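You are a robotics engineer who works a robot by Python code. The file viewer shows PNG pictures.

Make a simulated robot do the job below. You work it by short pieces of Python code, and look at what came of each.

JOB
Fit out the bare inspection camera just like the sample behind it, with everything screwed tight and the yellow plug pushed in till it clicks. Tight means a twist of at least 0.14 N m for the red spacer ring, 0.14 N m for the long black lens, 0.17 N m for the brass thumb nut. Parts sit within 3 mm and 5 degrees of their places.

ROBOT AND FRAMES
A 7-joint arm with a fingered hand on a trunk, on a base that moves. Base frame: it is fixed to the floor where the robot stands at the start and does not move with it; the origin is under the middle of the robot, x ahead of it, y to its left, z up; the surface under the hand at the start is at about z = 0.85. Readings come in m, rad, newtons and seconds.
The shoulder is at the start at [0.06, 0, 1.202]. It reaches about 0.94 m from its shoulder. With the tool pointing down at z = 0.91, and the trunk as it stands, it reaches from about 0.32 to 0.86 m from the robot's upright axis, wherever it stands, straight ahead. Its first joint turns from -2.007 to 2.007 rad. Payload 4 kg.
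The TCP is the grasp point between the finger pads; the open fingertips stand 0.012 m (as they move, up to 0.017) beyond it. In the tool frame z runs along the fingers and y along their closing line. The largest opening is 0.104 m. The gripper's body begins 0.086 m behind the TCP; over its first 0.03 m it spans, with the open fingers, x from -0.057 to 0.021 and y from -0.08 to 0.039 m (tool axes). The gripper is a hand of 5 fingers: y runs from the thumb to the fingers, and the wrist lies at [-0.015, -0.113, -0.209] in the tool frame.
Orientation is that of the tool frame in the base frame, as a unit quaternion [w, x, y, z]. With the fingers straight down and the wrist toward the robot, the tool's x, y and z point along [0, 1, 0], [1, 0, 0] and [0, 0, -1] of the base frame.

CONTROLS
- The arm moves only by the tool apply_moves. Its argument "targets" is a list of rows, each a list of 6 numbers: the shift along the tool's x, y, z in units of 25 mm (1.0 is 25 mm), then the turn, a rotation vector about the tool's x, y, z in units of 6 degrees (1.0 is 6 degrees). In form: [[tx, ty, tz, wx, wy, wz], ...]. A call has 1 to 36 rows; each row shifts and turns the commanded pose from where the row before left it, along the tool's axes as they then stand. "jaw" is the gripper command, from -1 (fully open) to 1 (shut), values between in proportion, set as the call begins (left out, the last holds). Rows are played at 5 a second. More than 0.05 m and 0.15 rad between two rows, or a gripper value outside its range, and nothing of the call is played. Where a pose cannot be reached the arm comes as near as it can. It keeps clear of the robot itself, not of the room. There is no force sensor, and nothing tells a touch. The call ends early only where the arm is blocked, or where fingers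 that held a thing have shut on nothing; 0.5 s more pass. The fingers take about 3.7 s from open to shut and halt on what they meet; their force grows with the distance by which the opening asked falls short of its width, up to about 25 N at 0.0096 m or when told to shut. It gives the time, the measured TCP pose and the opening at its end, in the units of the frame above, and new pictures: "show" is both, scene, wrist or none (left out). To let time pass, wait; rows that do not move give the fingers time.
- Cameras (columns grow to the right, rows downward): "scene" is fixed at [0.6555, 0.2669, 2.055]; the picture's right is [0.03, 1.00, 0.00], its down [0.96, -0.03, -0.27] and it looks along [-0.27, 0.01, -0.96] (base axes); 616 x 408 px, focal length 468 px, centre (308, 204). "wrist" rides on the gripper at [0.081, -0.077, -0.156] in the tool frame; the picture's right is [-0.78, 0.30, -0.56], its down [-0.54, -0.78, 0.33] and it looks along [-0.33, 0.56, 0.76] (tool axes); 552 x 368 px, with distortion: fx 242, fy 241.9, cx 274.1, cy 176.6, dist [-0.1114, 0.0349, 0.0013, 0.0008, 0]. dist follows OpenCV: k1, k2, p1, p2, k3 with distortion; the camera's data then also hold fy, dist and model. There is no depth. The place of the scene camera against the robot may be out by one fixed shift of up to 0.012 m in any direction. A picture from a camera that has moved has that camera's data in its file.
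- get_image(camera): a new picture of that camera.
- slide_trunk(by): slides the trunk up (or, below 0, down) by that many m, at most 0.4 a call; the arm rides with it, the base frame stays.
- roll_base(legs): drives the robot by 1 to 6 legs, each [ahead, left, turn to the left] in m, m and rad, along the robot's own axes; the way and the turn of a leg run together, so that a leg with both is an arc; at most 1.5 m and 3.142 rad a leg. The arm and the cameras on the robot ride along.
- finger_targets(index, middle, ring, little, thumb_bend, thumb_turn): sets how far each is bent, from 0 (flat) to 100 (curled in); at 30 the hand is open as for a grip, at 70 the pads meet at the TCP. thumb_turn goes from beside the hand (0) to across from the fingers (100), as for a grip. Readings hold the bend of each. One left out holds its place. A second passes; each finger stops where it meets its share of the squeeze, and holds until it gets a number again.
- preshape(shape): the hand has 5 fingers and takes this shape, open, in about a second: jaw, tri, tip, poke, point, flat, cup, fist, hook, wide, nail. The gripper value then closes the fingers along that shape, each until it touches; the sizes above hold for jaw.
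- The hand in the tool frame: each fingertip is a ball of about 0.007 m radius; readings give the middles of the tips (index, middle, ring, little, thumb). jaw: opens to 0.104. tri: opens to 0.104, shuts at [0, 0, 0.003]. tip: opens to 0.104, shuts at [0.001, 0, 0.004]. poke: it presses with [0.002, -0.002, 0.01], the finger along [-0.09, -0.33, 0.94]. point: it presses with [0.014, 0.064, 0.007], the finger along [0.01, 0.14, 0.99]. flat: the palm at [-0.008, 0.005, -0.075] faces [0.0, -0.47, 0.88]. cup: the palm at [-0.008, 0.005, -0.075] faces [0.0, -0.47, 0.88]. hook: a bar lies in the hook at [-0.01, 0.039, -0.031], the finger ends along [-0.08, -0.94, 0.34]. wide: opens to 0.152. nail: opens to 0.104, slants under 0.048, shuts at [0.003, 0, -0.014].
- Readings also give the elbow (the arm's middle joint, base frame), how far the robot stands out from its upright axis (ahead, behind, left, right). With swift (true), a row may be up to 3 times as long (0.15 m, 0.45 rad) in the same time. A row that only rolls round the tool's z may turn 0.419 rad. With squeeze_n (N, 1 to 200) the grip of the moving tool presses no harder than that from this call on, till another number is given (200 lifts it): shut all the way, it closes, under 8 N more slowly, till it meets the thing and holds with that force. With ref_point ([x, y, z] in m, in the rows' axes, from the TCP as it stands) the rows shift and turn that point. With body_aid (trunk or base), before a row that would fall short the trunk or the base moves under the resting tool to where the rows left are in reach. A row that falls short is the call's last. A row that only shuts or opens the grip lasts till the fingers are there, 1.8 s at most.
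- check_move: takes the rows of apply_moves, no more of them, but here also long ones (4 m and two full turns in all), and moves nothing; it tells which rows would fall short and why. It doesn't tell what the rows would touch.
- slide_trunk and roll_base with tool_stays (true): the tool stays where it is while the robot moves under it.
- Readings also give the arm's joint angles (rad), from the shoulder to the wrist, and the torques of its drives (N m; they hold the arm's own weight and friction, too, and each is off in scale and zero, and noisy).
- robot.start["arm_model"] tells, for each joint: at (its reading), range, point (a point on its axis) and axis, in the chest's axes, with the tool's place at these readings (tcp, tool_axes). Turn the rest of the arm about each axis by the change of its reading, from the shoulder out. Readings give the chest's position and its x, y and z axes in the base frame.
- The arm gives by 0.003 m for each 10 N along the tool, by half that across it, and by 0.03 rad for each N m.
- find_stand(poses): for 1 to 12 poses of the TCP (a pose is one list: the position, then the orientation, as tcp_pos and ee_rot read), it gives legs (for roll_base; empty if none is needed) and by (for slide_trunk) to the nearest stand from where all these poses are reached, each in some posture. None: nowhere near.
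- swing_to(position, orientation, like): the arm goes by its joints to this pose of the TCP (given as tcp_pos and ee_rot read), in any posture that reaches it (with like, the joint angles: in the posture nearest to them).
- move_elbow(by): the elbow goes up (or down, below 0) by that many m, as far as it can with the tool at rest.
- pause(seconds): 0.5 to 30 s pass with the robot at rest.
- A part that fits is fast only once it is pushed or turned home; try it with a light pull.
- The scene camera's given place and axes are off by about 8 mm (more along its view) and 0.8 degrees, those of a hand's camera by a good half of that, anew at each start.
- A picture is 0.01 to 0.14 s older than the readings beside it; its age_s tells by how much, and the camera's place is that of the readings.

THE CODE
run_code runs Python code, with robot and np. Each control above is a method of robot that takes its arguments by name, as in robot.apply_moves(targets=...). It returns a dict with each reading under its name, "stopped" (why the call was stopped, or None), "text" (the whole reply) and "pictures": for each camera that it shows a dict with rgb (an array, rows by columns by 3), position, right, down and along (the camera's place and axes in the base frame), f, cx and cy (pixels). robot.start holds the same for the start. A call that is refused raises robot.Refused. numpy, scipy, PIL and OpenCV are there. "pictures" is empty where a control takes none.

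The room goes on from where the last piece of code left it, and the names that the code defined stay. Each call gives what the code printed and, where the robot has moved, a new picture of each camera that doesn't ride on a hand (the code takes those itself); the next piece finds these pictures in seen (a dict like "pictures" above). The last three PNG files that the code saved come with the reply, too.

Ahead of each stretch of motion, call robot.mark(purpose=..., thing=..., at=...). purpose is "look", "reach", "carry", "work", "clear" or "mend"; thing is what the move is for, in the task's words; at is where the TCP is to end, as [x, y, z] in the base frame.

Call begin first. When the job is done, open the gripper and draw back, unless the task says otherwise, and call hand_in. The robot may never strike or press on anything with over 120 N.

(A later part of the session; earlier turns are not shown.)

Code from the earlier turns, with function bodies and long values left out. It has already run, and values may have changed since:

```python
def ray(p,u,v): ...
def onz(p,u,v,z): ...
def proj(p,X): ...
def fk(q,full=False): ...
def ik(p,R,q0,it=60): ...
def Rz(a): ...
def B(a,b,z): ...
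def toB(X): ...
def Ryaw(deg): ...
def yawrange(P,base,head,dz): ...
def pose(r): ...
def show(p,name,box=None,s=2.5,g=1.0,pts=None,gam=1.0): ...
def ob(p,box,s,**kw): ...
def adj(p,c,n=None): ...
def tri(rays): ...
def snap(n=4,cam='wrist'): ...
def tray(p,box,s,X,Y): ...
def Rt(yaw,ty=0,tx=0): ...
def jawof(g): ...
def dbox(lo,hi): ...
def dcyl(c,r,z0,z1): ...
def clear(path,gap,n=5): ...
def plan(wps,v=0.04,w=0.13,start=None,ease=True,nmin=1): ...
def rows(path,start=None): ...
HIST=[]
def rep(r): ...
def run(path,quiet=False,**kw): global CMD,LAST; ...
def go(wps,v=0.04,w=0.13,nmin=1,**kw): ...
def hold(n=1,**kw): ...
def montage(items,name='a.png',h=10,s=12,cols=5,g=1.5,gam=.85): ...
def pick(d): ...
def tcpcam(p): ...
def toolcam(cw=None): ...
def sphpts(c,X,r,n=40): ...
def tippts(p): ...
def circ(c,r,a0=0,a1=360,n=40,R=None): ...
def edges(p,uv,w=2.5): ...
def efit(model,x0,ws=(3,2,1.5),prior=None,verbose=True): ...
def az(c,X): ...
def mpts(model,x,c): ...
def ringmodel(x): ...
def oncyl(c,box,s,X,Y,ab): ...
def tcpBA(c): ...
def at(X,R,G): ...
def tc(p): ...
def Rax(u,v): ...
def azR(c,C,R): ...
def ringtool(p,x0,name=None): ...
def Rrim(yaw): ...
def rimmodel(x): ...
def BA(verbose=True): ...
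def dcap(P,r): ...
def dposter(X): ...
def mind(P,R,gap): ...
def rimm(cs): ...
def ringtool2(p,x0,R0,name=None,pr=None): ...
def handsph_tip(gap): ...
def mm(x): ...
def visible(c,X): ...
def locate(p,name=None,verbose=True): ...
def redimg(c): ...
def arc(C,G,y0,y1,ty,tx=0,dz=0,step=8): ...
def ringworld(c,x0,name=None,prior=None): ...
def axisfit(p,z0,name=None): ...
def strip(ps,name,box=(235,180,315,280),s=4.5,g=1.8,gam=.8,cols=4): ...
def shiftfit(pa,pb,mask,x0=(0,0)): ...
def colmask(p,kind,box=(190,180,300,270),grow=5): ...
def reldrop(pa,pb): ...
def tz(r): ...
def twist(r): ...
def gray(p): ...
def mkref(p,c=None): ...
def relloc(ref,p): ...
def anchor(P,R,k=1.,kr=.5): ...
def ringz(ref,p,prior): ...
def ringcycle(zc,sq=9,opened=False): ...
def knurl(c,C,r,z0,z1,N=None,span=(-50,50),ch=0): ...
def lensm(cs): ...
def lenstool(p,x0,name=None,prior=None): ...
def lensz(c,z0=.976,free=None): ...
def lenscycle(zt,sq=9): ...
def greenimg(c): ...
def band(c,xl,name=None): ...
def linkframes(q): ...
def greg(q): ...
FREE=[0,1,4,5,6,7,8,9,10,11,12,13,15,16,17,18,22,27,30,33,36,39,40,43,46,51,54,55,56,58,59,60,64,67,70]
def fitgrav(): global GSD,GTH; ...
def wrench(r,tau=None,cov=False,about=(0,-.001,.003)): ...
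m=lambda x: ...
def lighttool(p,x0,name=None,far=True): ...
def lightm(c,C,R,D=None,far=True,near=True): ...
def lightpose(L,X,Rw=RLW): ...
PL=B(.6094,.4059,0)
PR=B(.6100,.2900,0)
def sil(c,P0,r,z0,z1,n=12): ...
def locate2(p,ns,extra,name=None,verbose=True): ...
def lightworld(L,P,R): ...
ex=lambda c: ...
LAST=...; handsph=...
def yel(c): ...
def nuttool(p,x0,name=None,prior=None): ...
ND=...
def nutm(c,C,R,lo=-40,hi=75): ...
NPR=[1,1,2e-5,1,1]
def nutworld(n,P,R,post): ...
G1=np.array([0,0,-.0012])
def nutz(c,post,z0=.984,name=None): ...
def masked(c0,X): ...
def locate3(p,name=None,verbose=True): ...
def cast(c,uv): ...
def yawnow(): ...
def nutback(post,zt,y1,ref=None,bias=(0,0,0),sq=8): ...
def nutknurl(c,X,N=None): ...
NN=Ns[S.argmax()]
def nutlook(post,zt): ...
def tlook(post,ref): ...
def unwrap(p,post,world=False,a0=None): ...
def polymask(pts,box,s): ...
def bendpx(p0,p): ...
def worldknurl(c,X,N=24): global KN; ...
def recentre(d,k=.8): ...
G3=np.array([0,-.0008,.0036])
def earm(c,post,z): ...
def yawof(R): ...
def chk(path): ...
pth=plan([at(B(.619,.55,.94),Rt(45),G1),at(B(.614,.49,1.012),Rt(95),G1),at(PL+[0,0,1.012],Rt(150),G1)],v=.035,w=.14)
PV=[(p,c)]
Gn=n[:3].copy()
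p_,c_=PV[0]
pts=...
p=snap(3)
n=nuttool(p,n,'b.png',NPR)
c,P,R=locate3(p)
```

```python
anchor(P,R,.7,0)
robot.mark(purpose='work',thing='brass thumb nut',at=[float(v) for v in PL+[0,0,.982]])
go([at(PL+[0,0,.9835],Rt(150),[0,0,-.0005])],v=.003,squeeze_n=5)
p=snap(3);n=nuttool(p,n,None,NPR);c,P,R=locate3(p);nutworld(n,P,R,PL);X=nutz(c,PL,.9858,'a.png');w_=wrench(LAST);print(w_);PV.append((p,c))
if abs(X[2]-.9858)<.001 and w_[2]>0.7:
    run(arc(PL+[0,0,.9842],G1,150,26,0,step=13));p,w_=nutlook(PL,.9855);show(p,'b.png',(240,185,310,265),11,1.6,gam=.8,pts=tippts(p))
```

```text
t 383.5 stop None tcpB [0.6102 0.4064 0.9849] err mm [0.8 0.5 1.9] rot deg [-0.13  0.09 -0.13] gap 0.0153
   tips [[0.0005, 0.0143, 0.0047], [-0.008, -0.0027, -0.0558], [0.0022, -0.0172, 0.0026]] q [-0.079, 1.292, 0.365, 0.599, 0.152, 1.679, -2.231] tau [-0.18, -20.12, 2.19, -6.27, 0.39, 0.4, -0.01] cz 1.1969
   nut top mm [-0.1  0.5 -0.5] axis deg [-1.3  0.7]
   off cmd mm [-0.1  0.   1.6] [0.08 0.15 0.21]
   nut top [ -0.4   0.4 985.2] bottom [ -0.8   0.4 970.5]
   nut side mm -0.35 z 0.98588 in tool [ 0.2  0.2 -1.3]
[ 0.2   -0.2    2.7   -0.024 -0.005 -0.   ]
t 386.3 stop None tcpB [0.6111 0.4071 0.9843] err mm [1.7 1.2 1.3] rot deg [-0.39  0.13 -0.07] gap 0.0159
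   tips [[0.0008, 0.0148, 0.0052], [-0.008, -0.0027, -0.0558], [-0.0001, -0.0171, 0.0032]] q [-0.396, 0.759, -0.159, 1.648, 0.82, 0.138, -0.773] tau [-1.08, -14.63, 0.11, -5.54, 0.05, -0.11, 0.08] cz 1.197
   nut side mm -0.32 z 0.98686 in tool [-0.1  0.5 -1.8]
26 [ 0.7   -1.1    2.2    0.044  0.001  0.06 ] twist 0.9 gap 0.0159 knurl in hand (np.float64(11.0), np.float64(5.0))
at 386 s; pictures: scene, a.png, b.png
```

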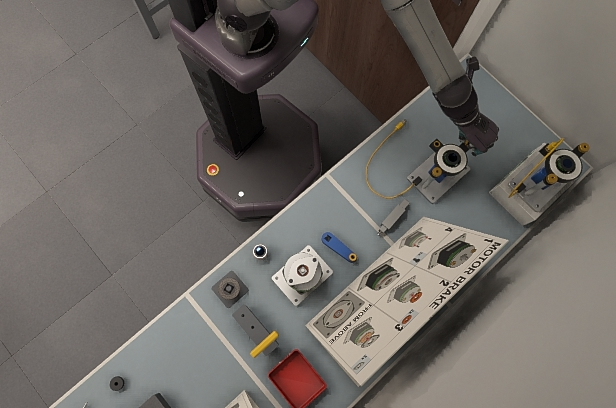

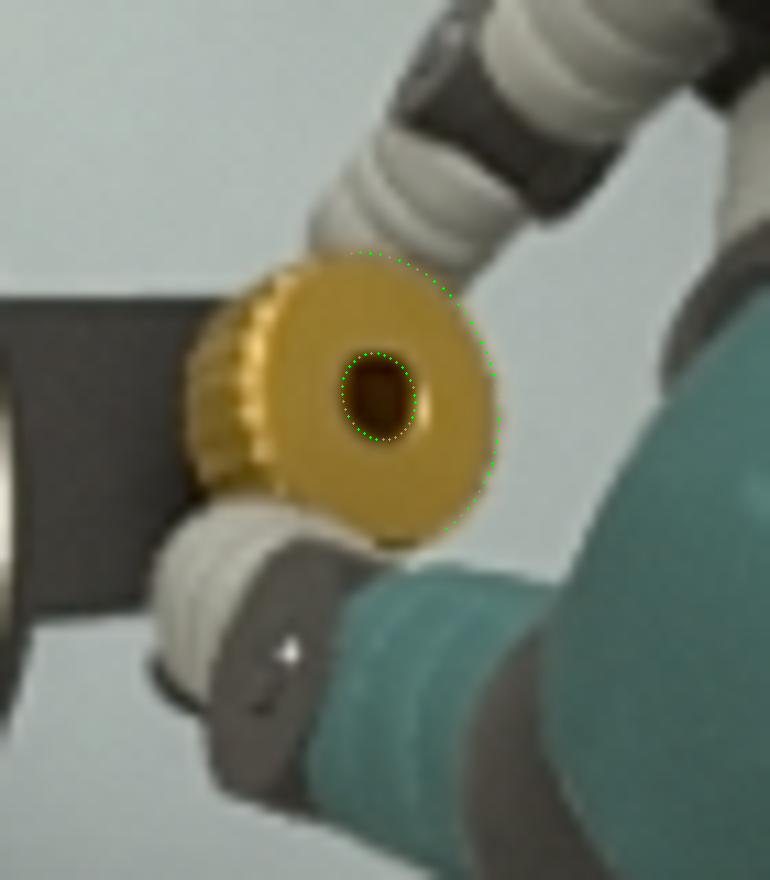

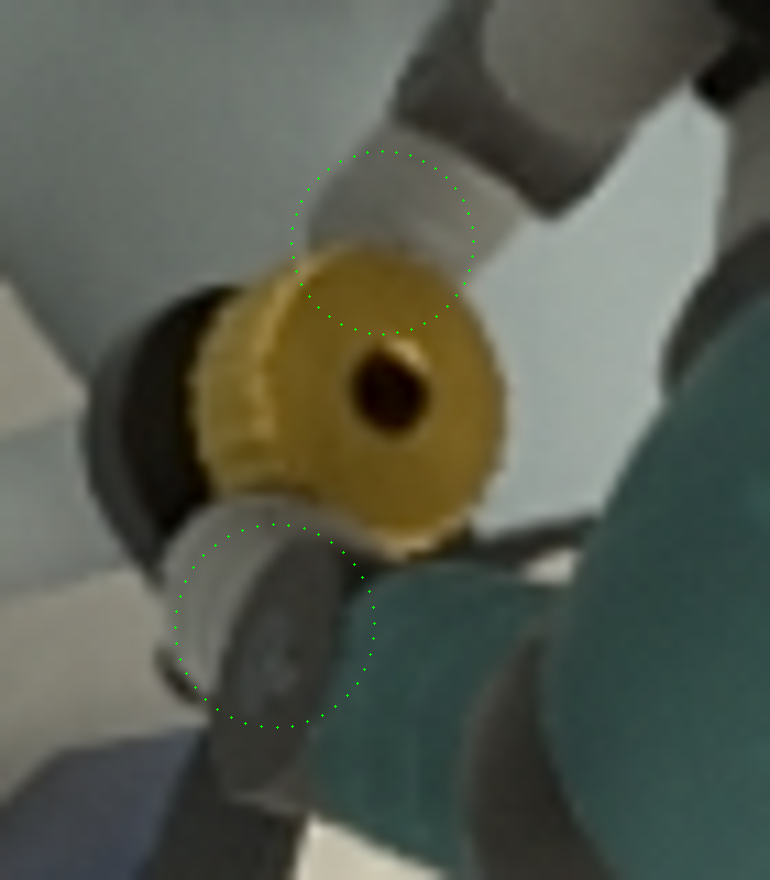

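```python
S=handsph(.016);print(S[-6:].round(3))
run(arc(PL+[0,0,.9842],G1,26,-70,0,step=13));p,w_=nutlook(PL,.9855);show(p,'b.png',g=1.4)
s=snap(3,'scene');show(s,'a.png',(400,80,616,260),5,1.3)
```

```text
[[ 0.02  -0.08  -0.165  0.01 ]
 [ 0.032 -0.08  -0.164  0.012]
 [ 0.044 -0.08  -0.164  0.015]
 [ 0.057 -0.08  -0.163  0.017]
 [ 0.069 -0.08  -0.163  0.02 ]
 [ 0.081 -0.08  -0.162  0.022]]
t 388.7 stop None tcpB [0.6096 0.4062 0.982 ] err mm [ 0.2  0.3 -1. ] rot deg [-0.38 -0.17 -0.37] gap 0.0133
   tips [[0.001, 0.0153, 0.0053], [-0.008, -0.0027, -0.0558], [0.0, -0.016, 0.0031]] q [-1.047, 1.47, -1.393, 1.103, 0.749, 1.335, 1.447] tau [-1.27, -20.74, -7.36, -2.96, -0.69, -0.31, 0.1] cz 1.1957
   nut side mm 0.12 z 0.98599 in tool [-0.6  1.5 -3.1]
-70 [ 0.9   -2.2   -3.3    0.015 -0.007  0.065] twist 1.0 gap 0.0133 knurl in hand (np.float64(11.1), np.float64(5.9))
at 389 s; pictures: scene, b.png, a.png
```

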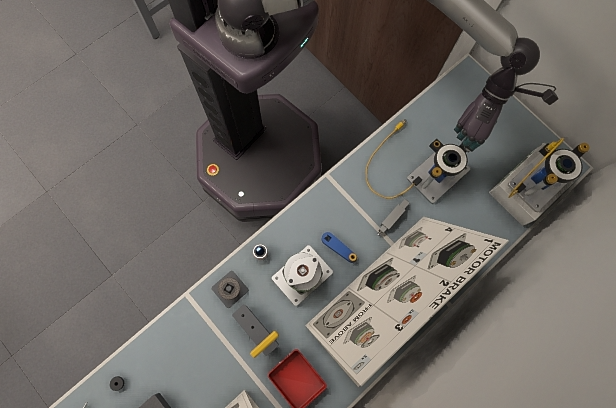

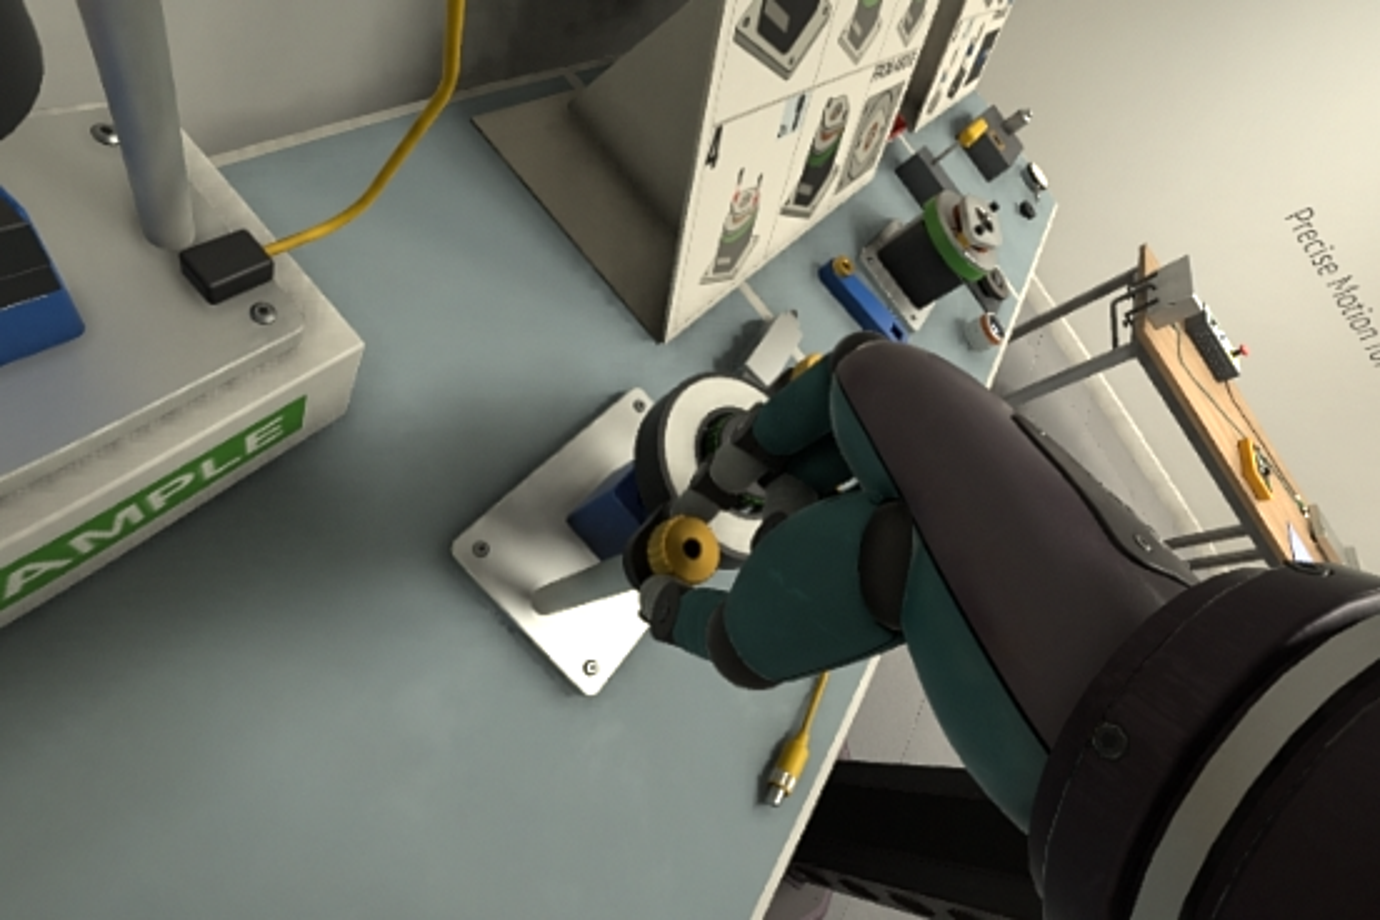

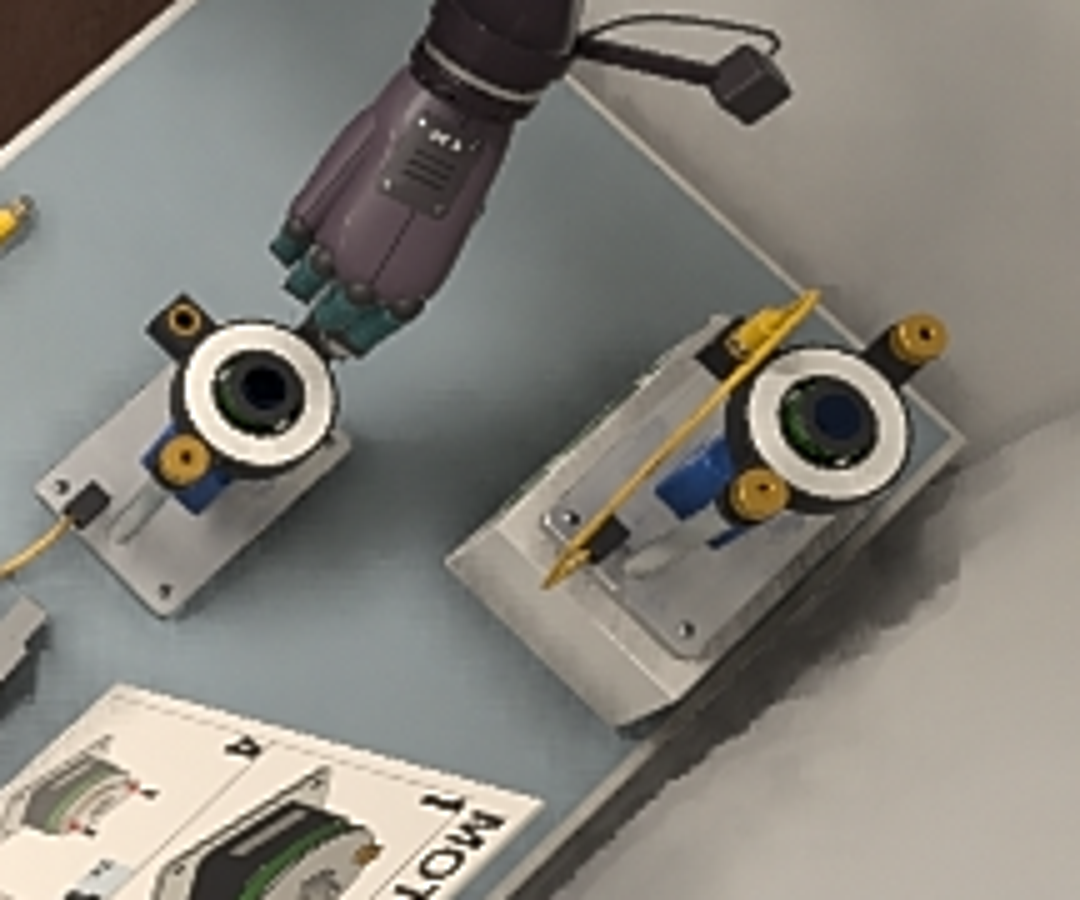

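```python
PV.append((p,locate3(p,verbose=False)[0]))
run(arc(PL+[0,0,.9842],G1,-70,-130,0,dz=.0012,step=13));p,w_=nutlook(PL,.9852);show(p,'b.png',(240,185,310,265),11,1.6,gam=.8,pts=tippts(p))
TOT=280
```

```text
t 390.7 stop None tcpB [0.6101 0.4076 0.9818] err mm [ 0.7  1.7 -2.4] rot deg [-0.41  0.04  0.07] gap 0.0131
   tips [[0.001, 0.0153, 0.0053], [-0.0083, -0.0036, -0.057], [0.0012, -0.0156, 0.0031]] q [-0.504, 1.429, -0.62, 0.363, 0.332, 2.0, 2.665] tau [-0.19, -25.46, -1.72, -8.22, -0.54, 0.46, 0.12] cz 1.1961
   nut side mm -0.17 z 0.98526 in tool [-0.4  1.6 -2.7]
-130 [ 1.2   -3.5   -4.7    0.033 -0.015  0.094] twist -0.2 gap 0.0131 knurl in hand (np.float64(11.9), np.float64(8.2))
at 391 s; pictures: scene, b.png
```

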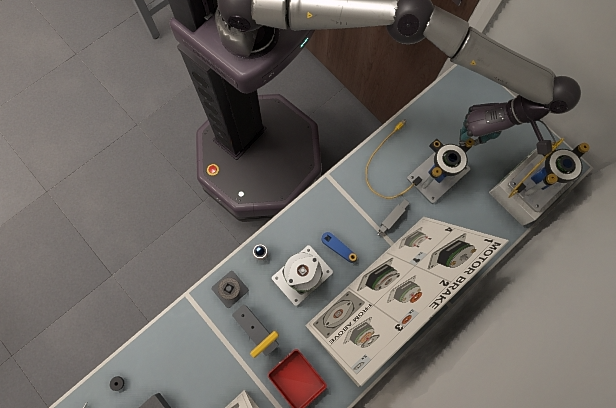

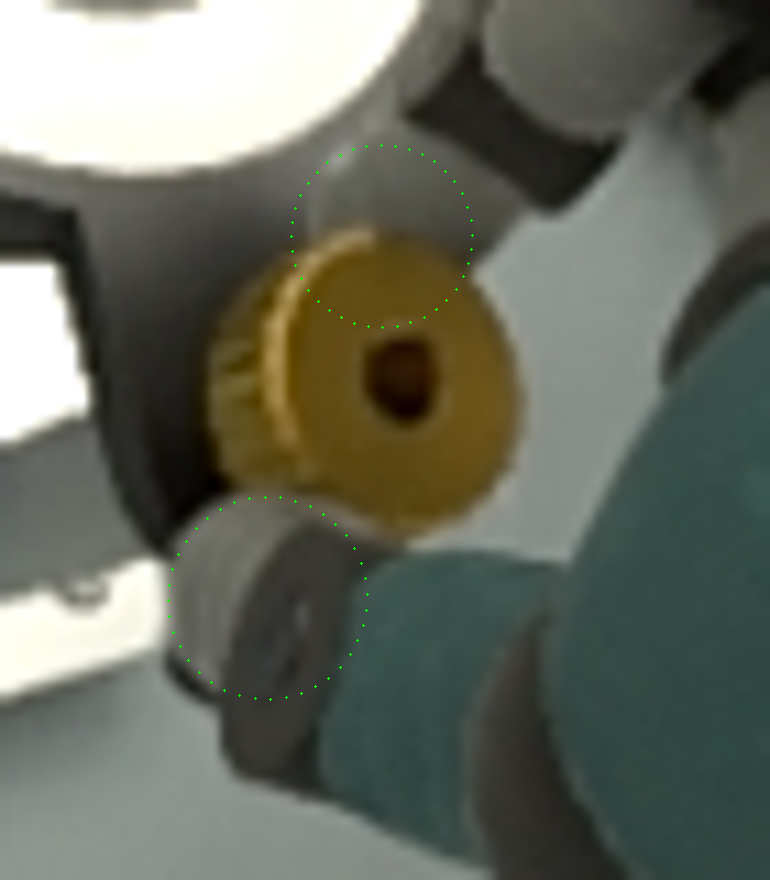

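```python
REFL=mkref(*PV[3])
p=nutback(PL,.9853,150,REFL,(0,0,0),6)
if p is not None:
    print(LAST['finger_gap'],wrench(LAST))
    p1=snap(3)
    strip([p,p1],'a.png',(240,185,310,265),8)
```

```text
nut side mm -0.38 z 0.98519 in tool [ 0.4  0.7 -1.2]
   drift [ 0.4 -0.1 -0.1]
0.0176 [-0.2   -0.2   -0.6   -0.055 -0.001 -0.023]
at 397 s; pictures: scene, a.png
```

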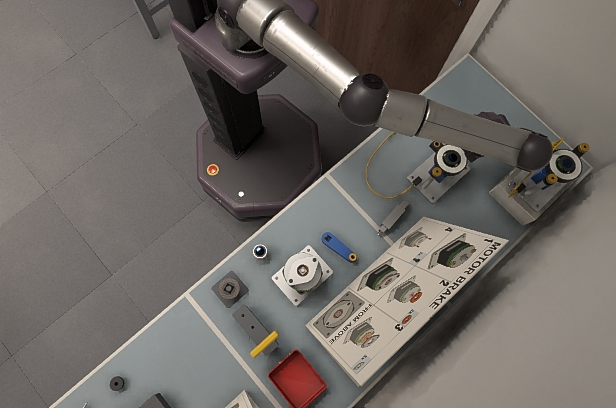

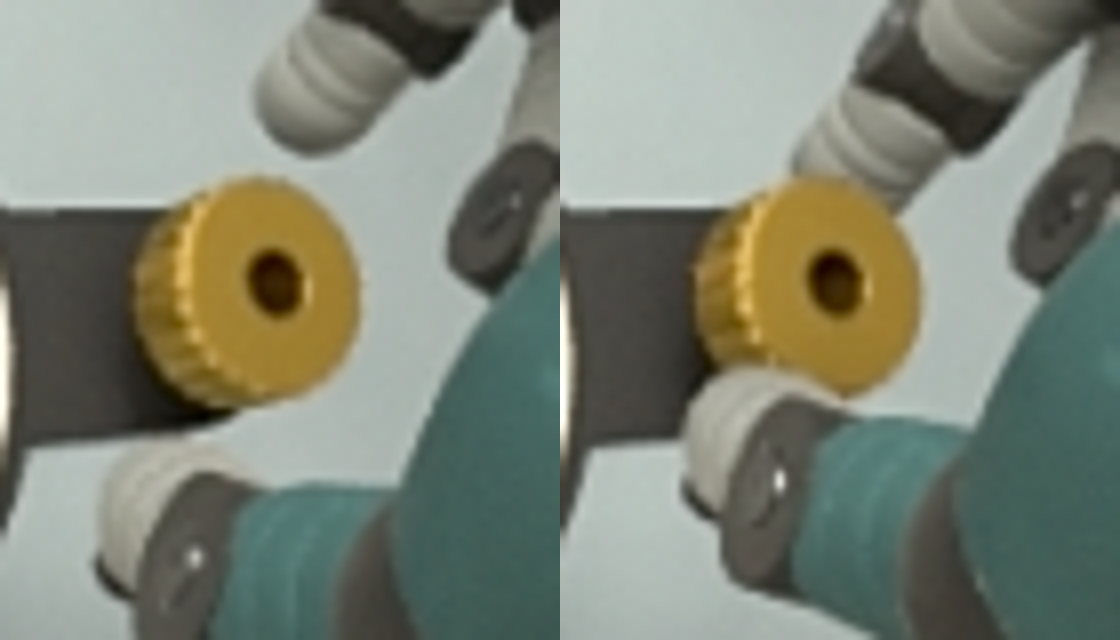

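```python
zt=.9853
for k in range(2):
    run(arc(PL+[0,0,zt],G1,150,-130,0,step=13),quiet=True);TOT+=280
    zt-=.00076
    p,w_=nutlook(PL,zt)
    if LAST['stopped'] or LAST['finger_gap']<.012 or w_[5]>.17: print('HALT');break
    p=nutback(PL,zt,150,REFL,(0,0,0),6)
    if p is None: break
    print(TOT,LAST['finger_gap'],wrench(LAST))
strip([p,snap(3)],'a.png',(240,185,310,265),8)
```

```text
nut side mm -0.14 z 0.98443 in tool [-0.5  2.2 -0.6]
-130 [-1.7   -2.7   -1.4   -0.029 -0.003  0.063] twist 0.4 gap 0.0186 knurl in hand (np.float64(13.7), np.float64(4.9))
   nut side mm -0.32 z 0.98450 in tool [-0.4 -0.3 -0.6]
   drift [-0.7 -0.3  0.6]
560 0.0148 [ 0.2   -1.3   -0.    -0.009 -0.005  0.048]
   nut side mm -0.12 z 0.98376 in tool [-0.7  1.6 -1.5]
-130 [-0.5   -4.    -4.5   -0.039  0.001  0.069] twist -0.1 gap 0.014 knurl in hand (np.float64(0.6), np.float64(1.4))
   nut side mm -0.37 z 0.98372 in tool [ 0.5  0.2 -0.7]
   drift [0.1 0.3 0.4]
840 0.0165 [-0.3   -1.    -0.     0.024  0.003 -0.005]
at 421 s; pictures: scene, a.png
```

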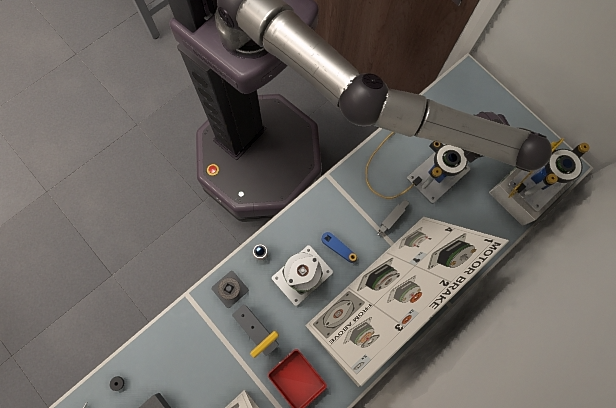

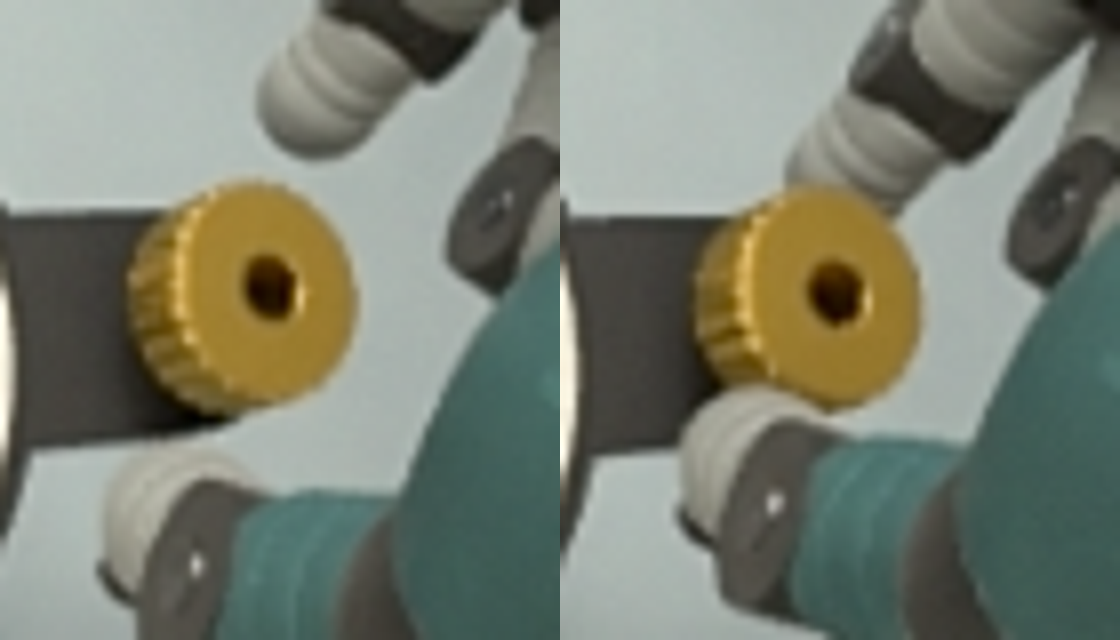

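```python
run(arc(PL+[0,0,zt],G1,150,-130,0,step=13),quiet=True);TOT+=280
zt-=.00076
p,w_=nutlook(PL,zt)
c=locate3(p,'a.png',verbose=False)[0]
nutz(c,PR,.9826);PV.append((p,c))
print(NN,ND)
```

```text
nut side mm -0.29 z 0.98313 in tool [-0.2  1.8 -1.4]
-130 [-1.4   -3.5   -4.1   -0.055  0.003  0.071] twist -1.3 gap 0.0174 knurl in hand (np.float64(3.6), np.float64(4.0))
   nut side mm -0.53 z 0.98211 in tool [75.4 89.7 -0. ]
23 [0.0032 0.0107 0.0096]
at 426 s; pictures: scene, a.png
```

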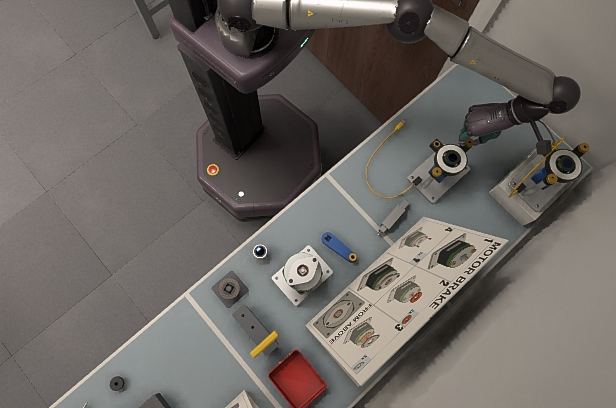

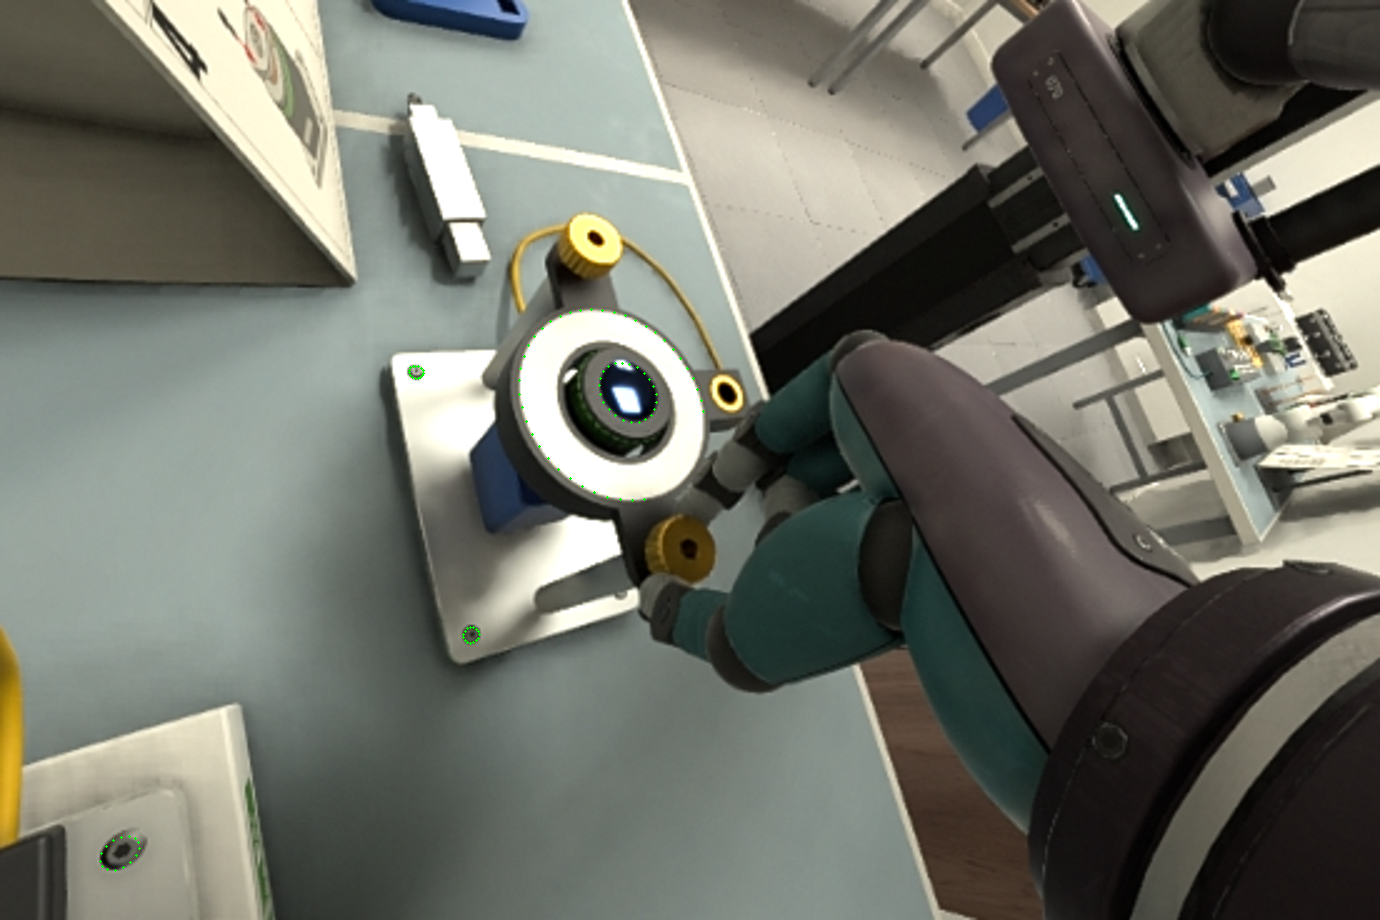

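```python
p=nutback(PL,zt,150,REFL,(0,0,0),6)
print(TOT,LAST['finger_gap'],wrench(LAST))
ps=[p]
for y0,y1 in((150,-50),(-50,-130)):
    run(arc(PL+[0,0,zt],G1,y0,y1,0,step=13),quiet=True);TOT+=y0-y1
    p,w_=nutlook(PL,zt-.0006);ps.append(p)
    if LAST['stopped'] or LAST['finger_gap']<.012 or w_[5]>.16 or abs(twist(LAST))>.003: print('HALT');break
zt-=.00076
strip(ps,'a.png',(240,185,310,265),7)
```

```text
nut side mm -0.45 z 0.98312 in tool [ 0.6  0.2 -1.8]
   drift [ 0.1  0.3 -0.5]
1120 0.0159 [ 0.    -0.6    0.5    0.024  0.     0.078]
   nut side mm 0.29 z 0.98238 in tool [ 0.2  0.2 -2.6]
-50 [-1.8   -3.9   -1.2    0.108 -0.007  0.129] twist -0.6 gap 0.0153 knurl in hand (np.float64(5.9), np.float64(10.2))
   nut side mm -0.23 z 0.98242 in tool [-0.7  0.8 -1.3]
-130 [-1.6   -4.1   -1.2   -0.018 -0.005  0.094] twist 1.6 gap 0.0128 knurl in hand (np.float64(3.7), np.float64(5.9))
at 439 s; pictures: scene, a.png
```

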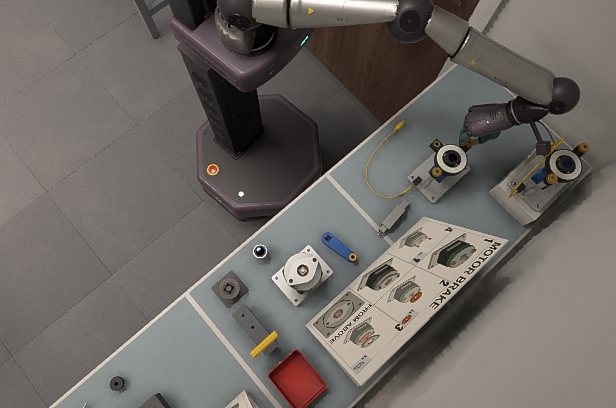

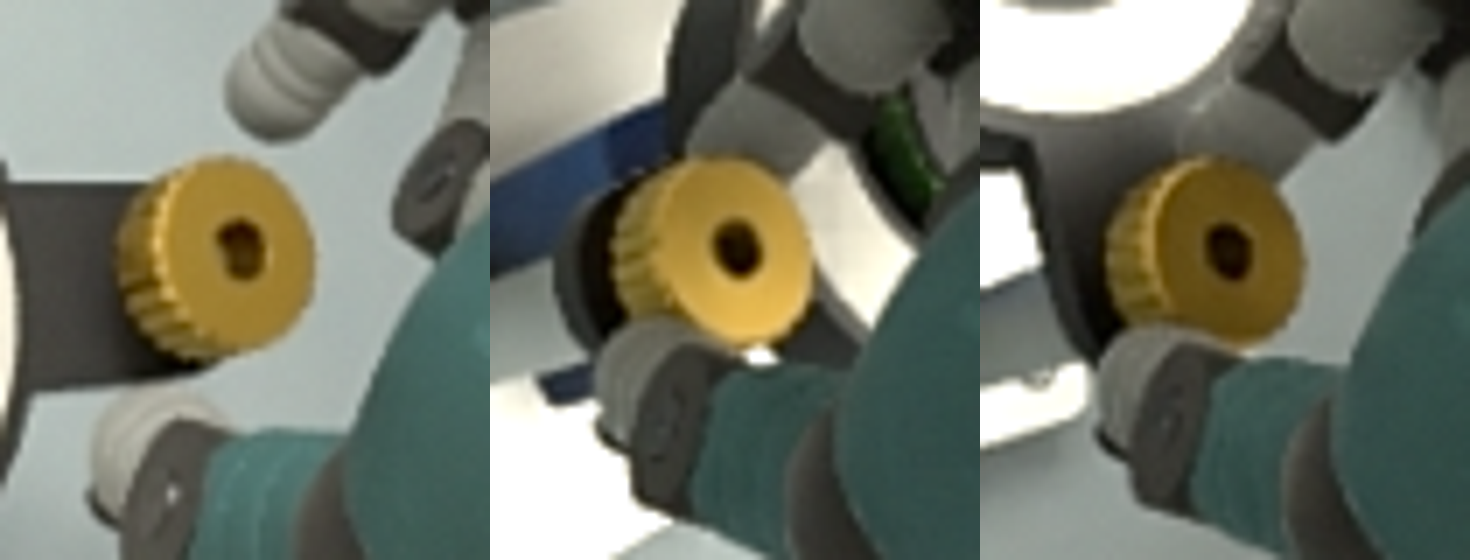

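```python
NC=PL+[0,0,.9776]
def backtilt(y1,ty=35):
    y0=yawnow();n=int(np.ceil((y1-y0)/19));out=[at(PL+[0,0,.9832],Rt(y0),G1)]*3
    ym=y1-45
    out+=arc(PL+[0,0,.9832],G1,y0,ym,0,step=19)
    for s in np.linspace(0,1,9)[1:]:
        out.append(at(NC+[0,0,.0008*(1-s)],Rt(ym+45*s,ty*s),G3*[1,s,1]))
    return out
G3=np.array(G3)
for y1 in (140,120,100):
    pth=backtilt(y1);print(y1,len(pth));chk(pth+arc(NC,G3,y1,-30,35,step=25)[:36-len(pth)])
clear(backtilt(120),.034,6);print()
clear(arc(NC,G3,140,-35,35),.014,12)
```

```text
140 24
every row is in reach
fingertips at the last pose, as now bent (base frame): [[0.225, 0.705, 0.976], [0.203, 0.731, 1.032], [0.202, 0.721, 1.049], [0.201, 0.714, 1.059], [0.193, 0.7, 0.978]]
120 23
every row is in reach
fingertips at the last pose, as now bent (base frame): [[0.225, 0.704, 0.976], [0.203, 0.731, 1.032], [0.202, 0.721, 1.049], [0.201, 0.714, 1.059], [0.193, 0.699, 0.978]]
100 22
every row is in reach
fingertips at the last pose, as now bent (base frame): [[0.225, 0.704, 0.976], [0.203, 0.731, 1.032], [0.203, 0.721, 1.049], [0.202, 0.714, 1.059], [0.193, 0.699, 0.978]]
  clear light (0.0023, 22, [0.0, -0.024, 0.004])
  clear ears (0.0023, 22, [0.0, -0.024, 0.004])
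  clear lens (0.0073, 5, [0.001, 0.029, -0.003])
  clear studL (0.0128, 22, [0.0, -0.024, 0.004])
  clear postL (0.0159, 22, [0.0, -0.024, 0.004])
  clear scable (0.0206, 3, [0.081, -0.08, -0.162])

  clear ears (0.0023, 22, [0.0, 0.014, 0.004])
  clear studL (0.0026, 0, [0.0, -0.014, 0.004])
  clear light (0.0034, 6, [0.0, -0.014, 0.004])
  clear postL (0.0103, 0, [0.0, -0.014, 0.004])
  clear lens (0.0169, 3, [0.0, -0.018, -0.01])
  clear sock (0.0358, 6, [0.0, -0.022, -0.02])
  clear nutR (0.0623, 0, [0.0, -0.029, -0.068])
  clear body (0.0637, 6, [0.0, -0.014, 0.004])
  clear studR (0.073, 0, [0.0, -0.029, -0.068])
  clear postR (0.0806, 0, [0.0, -0.024, -0.044])
  clear ssock (0.083, 21, [0.012, 0.025, -0.075])
  clear samp (0.086, 22, [0.012, 0.025, -0.075])
at 439 s; pictures: scene
```

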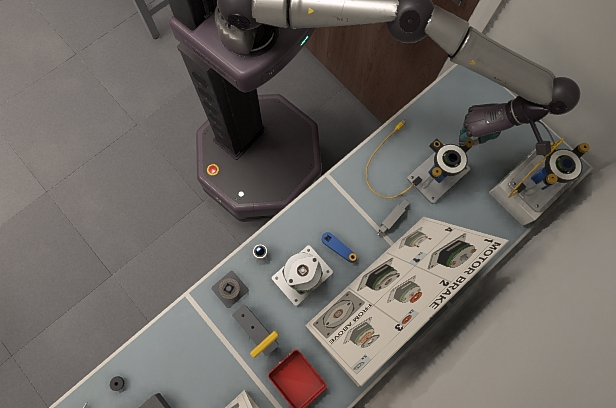

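```python
run(backtilt(120),jaw=jawof(.034));FREE.append(len(HIST)-1)
p,d=tlook(PL,None)
show(p,'a.png',(240,185,310,265),11,1.6,gam=.8,pts=tippts(p))
c,P,R=locate3(p,'b.png')
```

```text
t 444.9 stop None tcpB [0.6073 0.407  0.9798] err mm [ 0.1  1.4 -0.7] rot deg [-0.19 -0.22 -0.2 ] gap 0.0336
   tips [[0.0, 0.0241, 0.0042], [-0.0086, -0.0032, -0.048], [-0.0003, -0.0251, 0.0031]] q [0.641, 1.349, 1.211, 1.541, -0.604, 0.55, -1.838] tau [-0.33, -15.44, 8.45, -2.33, 0.54, -0.45, 0.03] cz 1.2032
yaw 119.9 nut-pinch [-0.1  0.3 -1.8] knurl [13.75  1.51] [ 0.3   -0.4   -0.    -0.068  0.003 -0.075] gap 0.0336 [[0.0, 0.0241, 0.0042], [-0.0003, -0.0251, 0.0031]]
   off cmd mm [ 0.3 -0.4 -1.2] [-0.34 -0.24 -0.12]
at 445 s; pictures: scene, a.png, b.png
```

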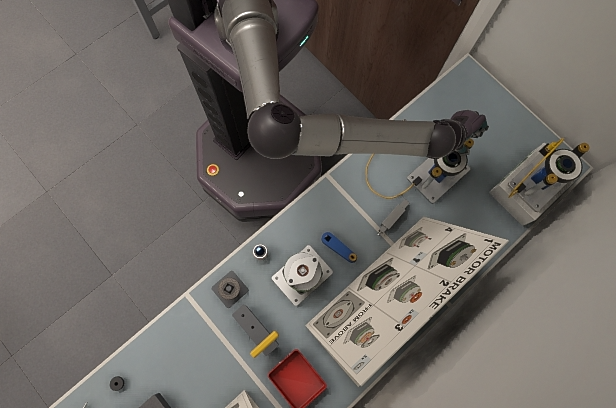

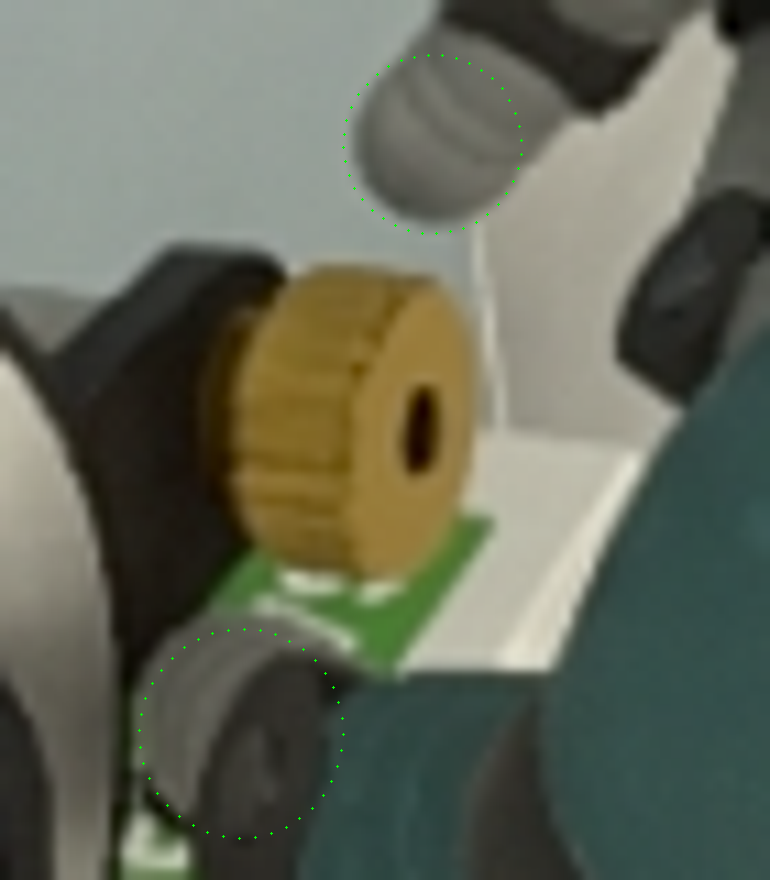

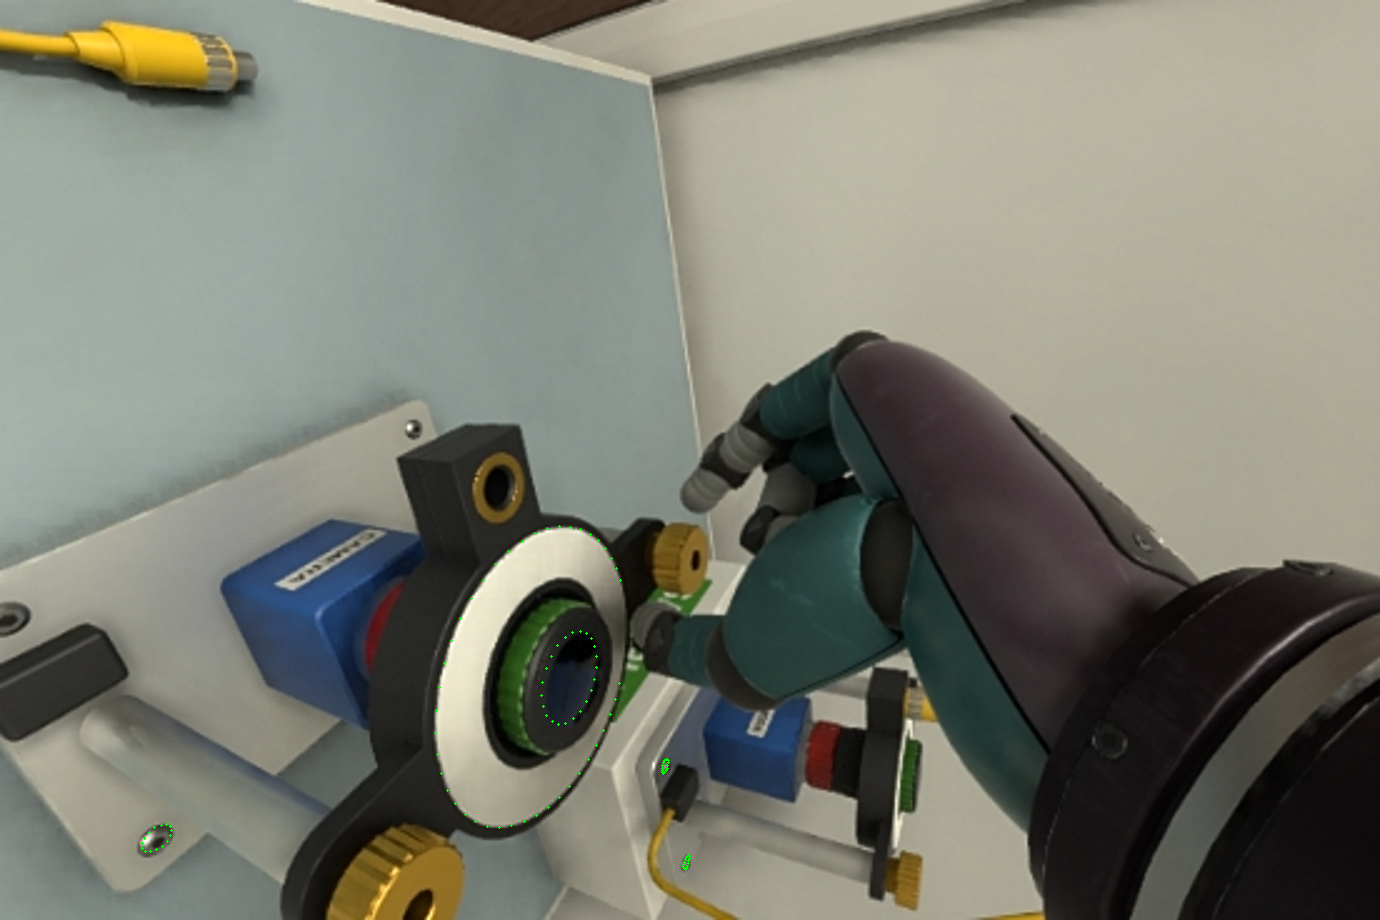

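```python
PV.append((p,c))
recentre(d,.9)
run([at(NC,Rt(120,35),G3)]*5,jaw=1,squeeze_n=24,quiet=True)
p,d=tlook(PL,None);ps=[p];pbase=p
y=120
for k in range(3):
    recentre(d*[1,0,.5],.5)
    run(arc(NC,G3,y,y-15,35),quiet=True);y-=15;TOT+=15
    p,d=tlook(PL,None);ps.append(p);w_=wrench(LAST)
    if LAST['stopped'] or LAST['finger_gap']<.012 or w_[5]>.2 or abs(d[0])>.002: print('HALT');break
strip(ps,'a.png',(240,185,310,265),5)
```

```text
yaw 120.1 nut-pinch [-0.7  0.7 -0.3] knurl [11.36  2.45] [-0.5    2.3   -0.7    0.058  0.006  0.089] gap 0.0143 [[0.0008, 0.0135, 0.0031], [0.0009, -0.016, 0.0029]]
yaw 105.0 nut-pinch [-0.8  0.5  0. ] knurl [9.22 3.  ] [ 0.4    2.9   -2.4    0.027 -0.009  0.069] gap 0.0142 [[0.0008, 0.0135, 0.0031], [0.0009, -0.016, 0.0029]]
yaw 89.9 nut-pinch [-0.5  0.2 -0.5] knurl [12.31  2.45] [ 0.7    2.7   -2.7   -0.005 -0.012  0.094] gap 0.0138 [[0.0008, 0.0135, 0.0031], [-0.0017, -0.016, 0.0031]]
yaw 75.1 nut-pinch [-0.3  0.2 -0.1] knurl [9.79 4.12] [ 1.4    2.6   -1.7   -0.043 -0.012  0.093] gap 0.0143 [[0.0008, 0.0135, 0.0031], [0.0, -0.0161, 0.0023]]
at 450 s; pictures: scene, a.png
```

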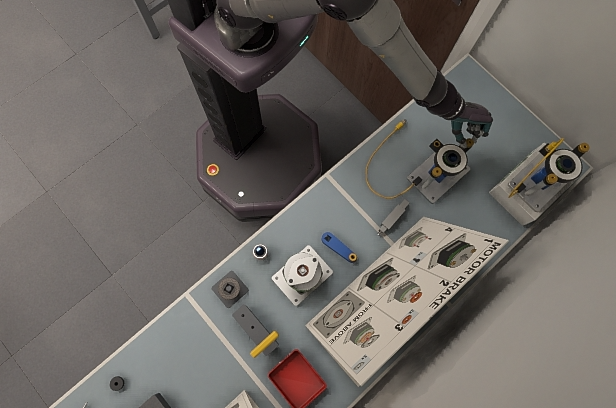

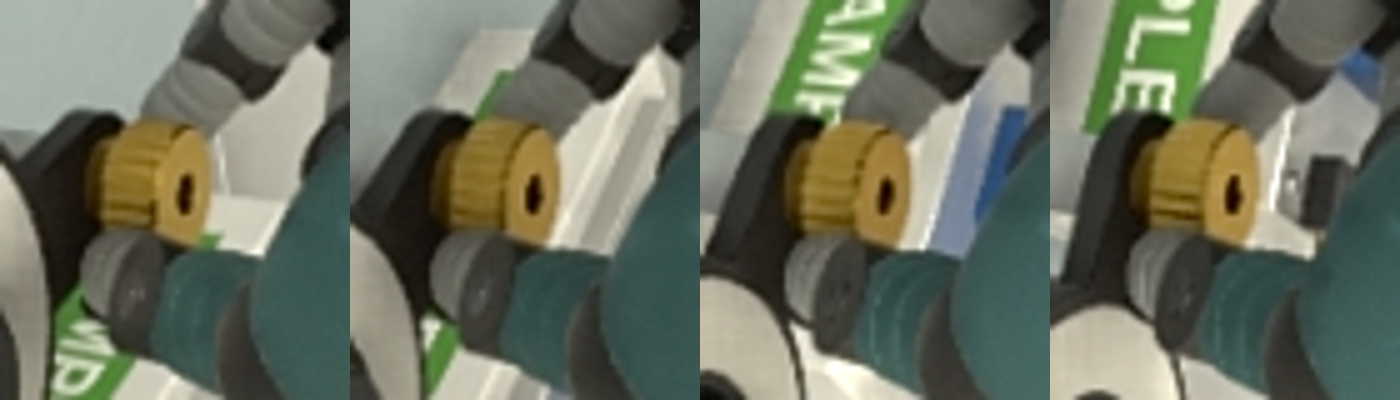

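```python
ps=[p]
for k in range(4):
    recentre(d*[1,0,.5],.5)
    run(arc(NC,G3,y,y-20,35),quiet=True);y-=20;TOT+=20
    p,d=tlook(PL,None);ps.append(p);w_=wrench(LAST);print('    ',bendpx(ps[0],p))
    if LAST['stopped'] or LAST['finger_gap']<.012 or w_[5]>.17 or abs(d[0])>.0015: print('HALT');break
strip(ps,'a.png',(240,185,310,265),5)
```

```text
yaw 54.8 nut-pinch [-1.5  0.3 -0. ] knurl [3.06 0.74] [ 2.     4.1   -0.1    0.096  0.004  0.049] gap 0.0143 [[0.0008, 0.0135, 0.0031], [0.0, -0.0161, 0.0023]]
     (array([-0.2,  1.2]), array([-1. , -0.8]))
HALT
at 451 s; pictures: scene, a.png
```

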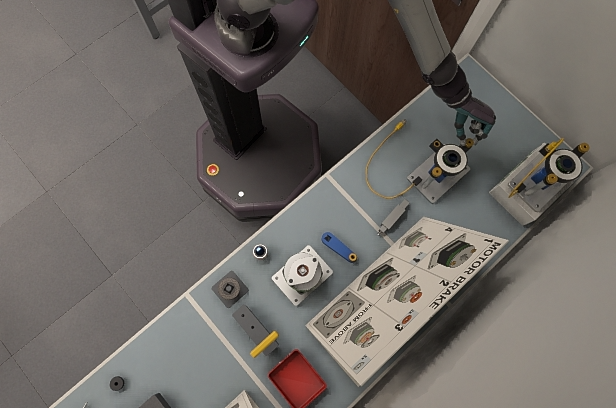

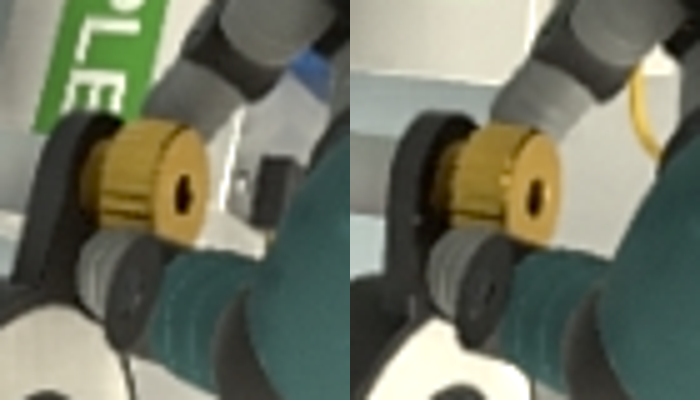

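```python
ps=[p]
for k in range(4):
    recentre(d*[1,0,.5]+[0,-.0002*np.clip(w_[1],-4,4),0],.7)
    run(arc(NC,G3,y,y-20,35),quiet=True);y-=20;TOT+=20
    p,d=tlook(PL,None);ps.append(p);w_=wrench(LAST);print('    ',bendpx(ps[0],p))
    if LAST['stopped'] or LAST['finger_gap']<.012 or w_[5]>.17 or abs(d[0])>.0018: print('HALT');break
strip(ps,'a.png',(240,185,310,265),5)
```

```text
yaw 34.8 nut-pinch [-0.4  1.  -0.1] knurl [3.34 0.84] [ 0.9    3.    -2.9   -0.005  0.001  0.051] gap 0.0142 [[0.0005, 0.0135, 0.004], [0.0, -0.0161, 0.0023]]
     (array([ 0.3, -0.6]), array([-0.4, -0.9]))
yaw 15.1 nut-pinch [-0.2  0.4 -0.2] knurl [1.09 2.17] [ 1.2    3.7   -2.6    0.08  -0.012  0.13 ] gap 0.0141 [[0.0011, 0.0133, 0.0031], [0.0, -0.0161, 0.0023]]
     (array([-0. ,  0.4]), array([-0.4, -1. ]))
yaw -4.8 nut-pinch [-0.5  0.7  0.1] knurl [11.92  2.06] [ 0.6    1.    -4.5    0.021 -0.009  0.085] gap 0.0141 [[0.0001, 0.0139, 0.0039], [0.0, -0.0161, 0.0023]]
     (array([ 0.4, -0. ]), array([-0.7, -1.6]))
yaw -25.1 nut-pinch [-0.1  0.6 -0.2] knurl [6.75 1.12] [-0.6    1.5   -3.6    0.02   0.009 -0.048] gap 0.0141 [[0.0018, 0.0138, 0.0035], [0.0, -0.0161, 0.0023]]
     (array([0.2, 1.3]), array([ 0.1, -0.9]))
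at 459 s; pictures: scene, a.png
```

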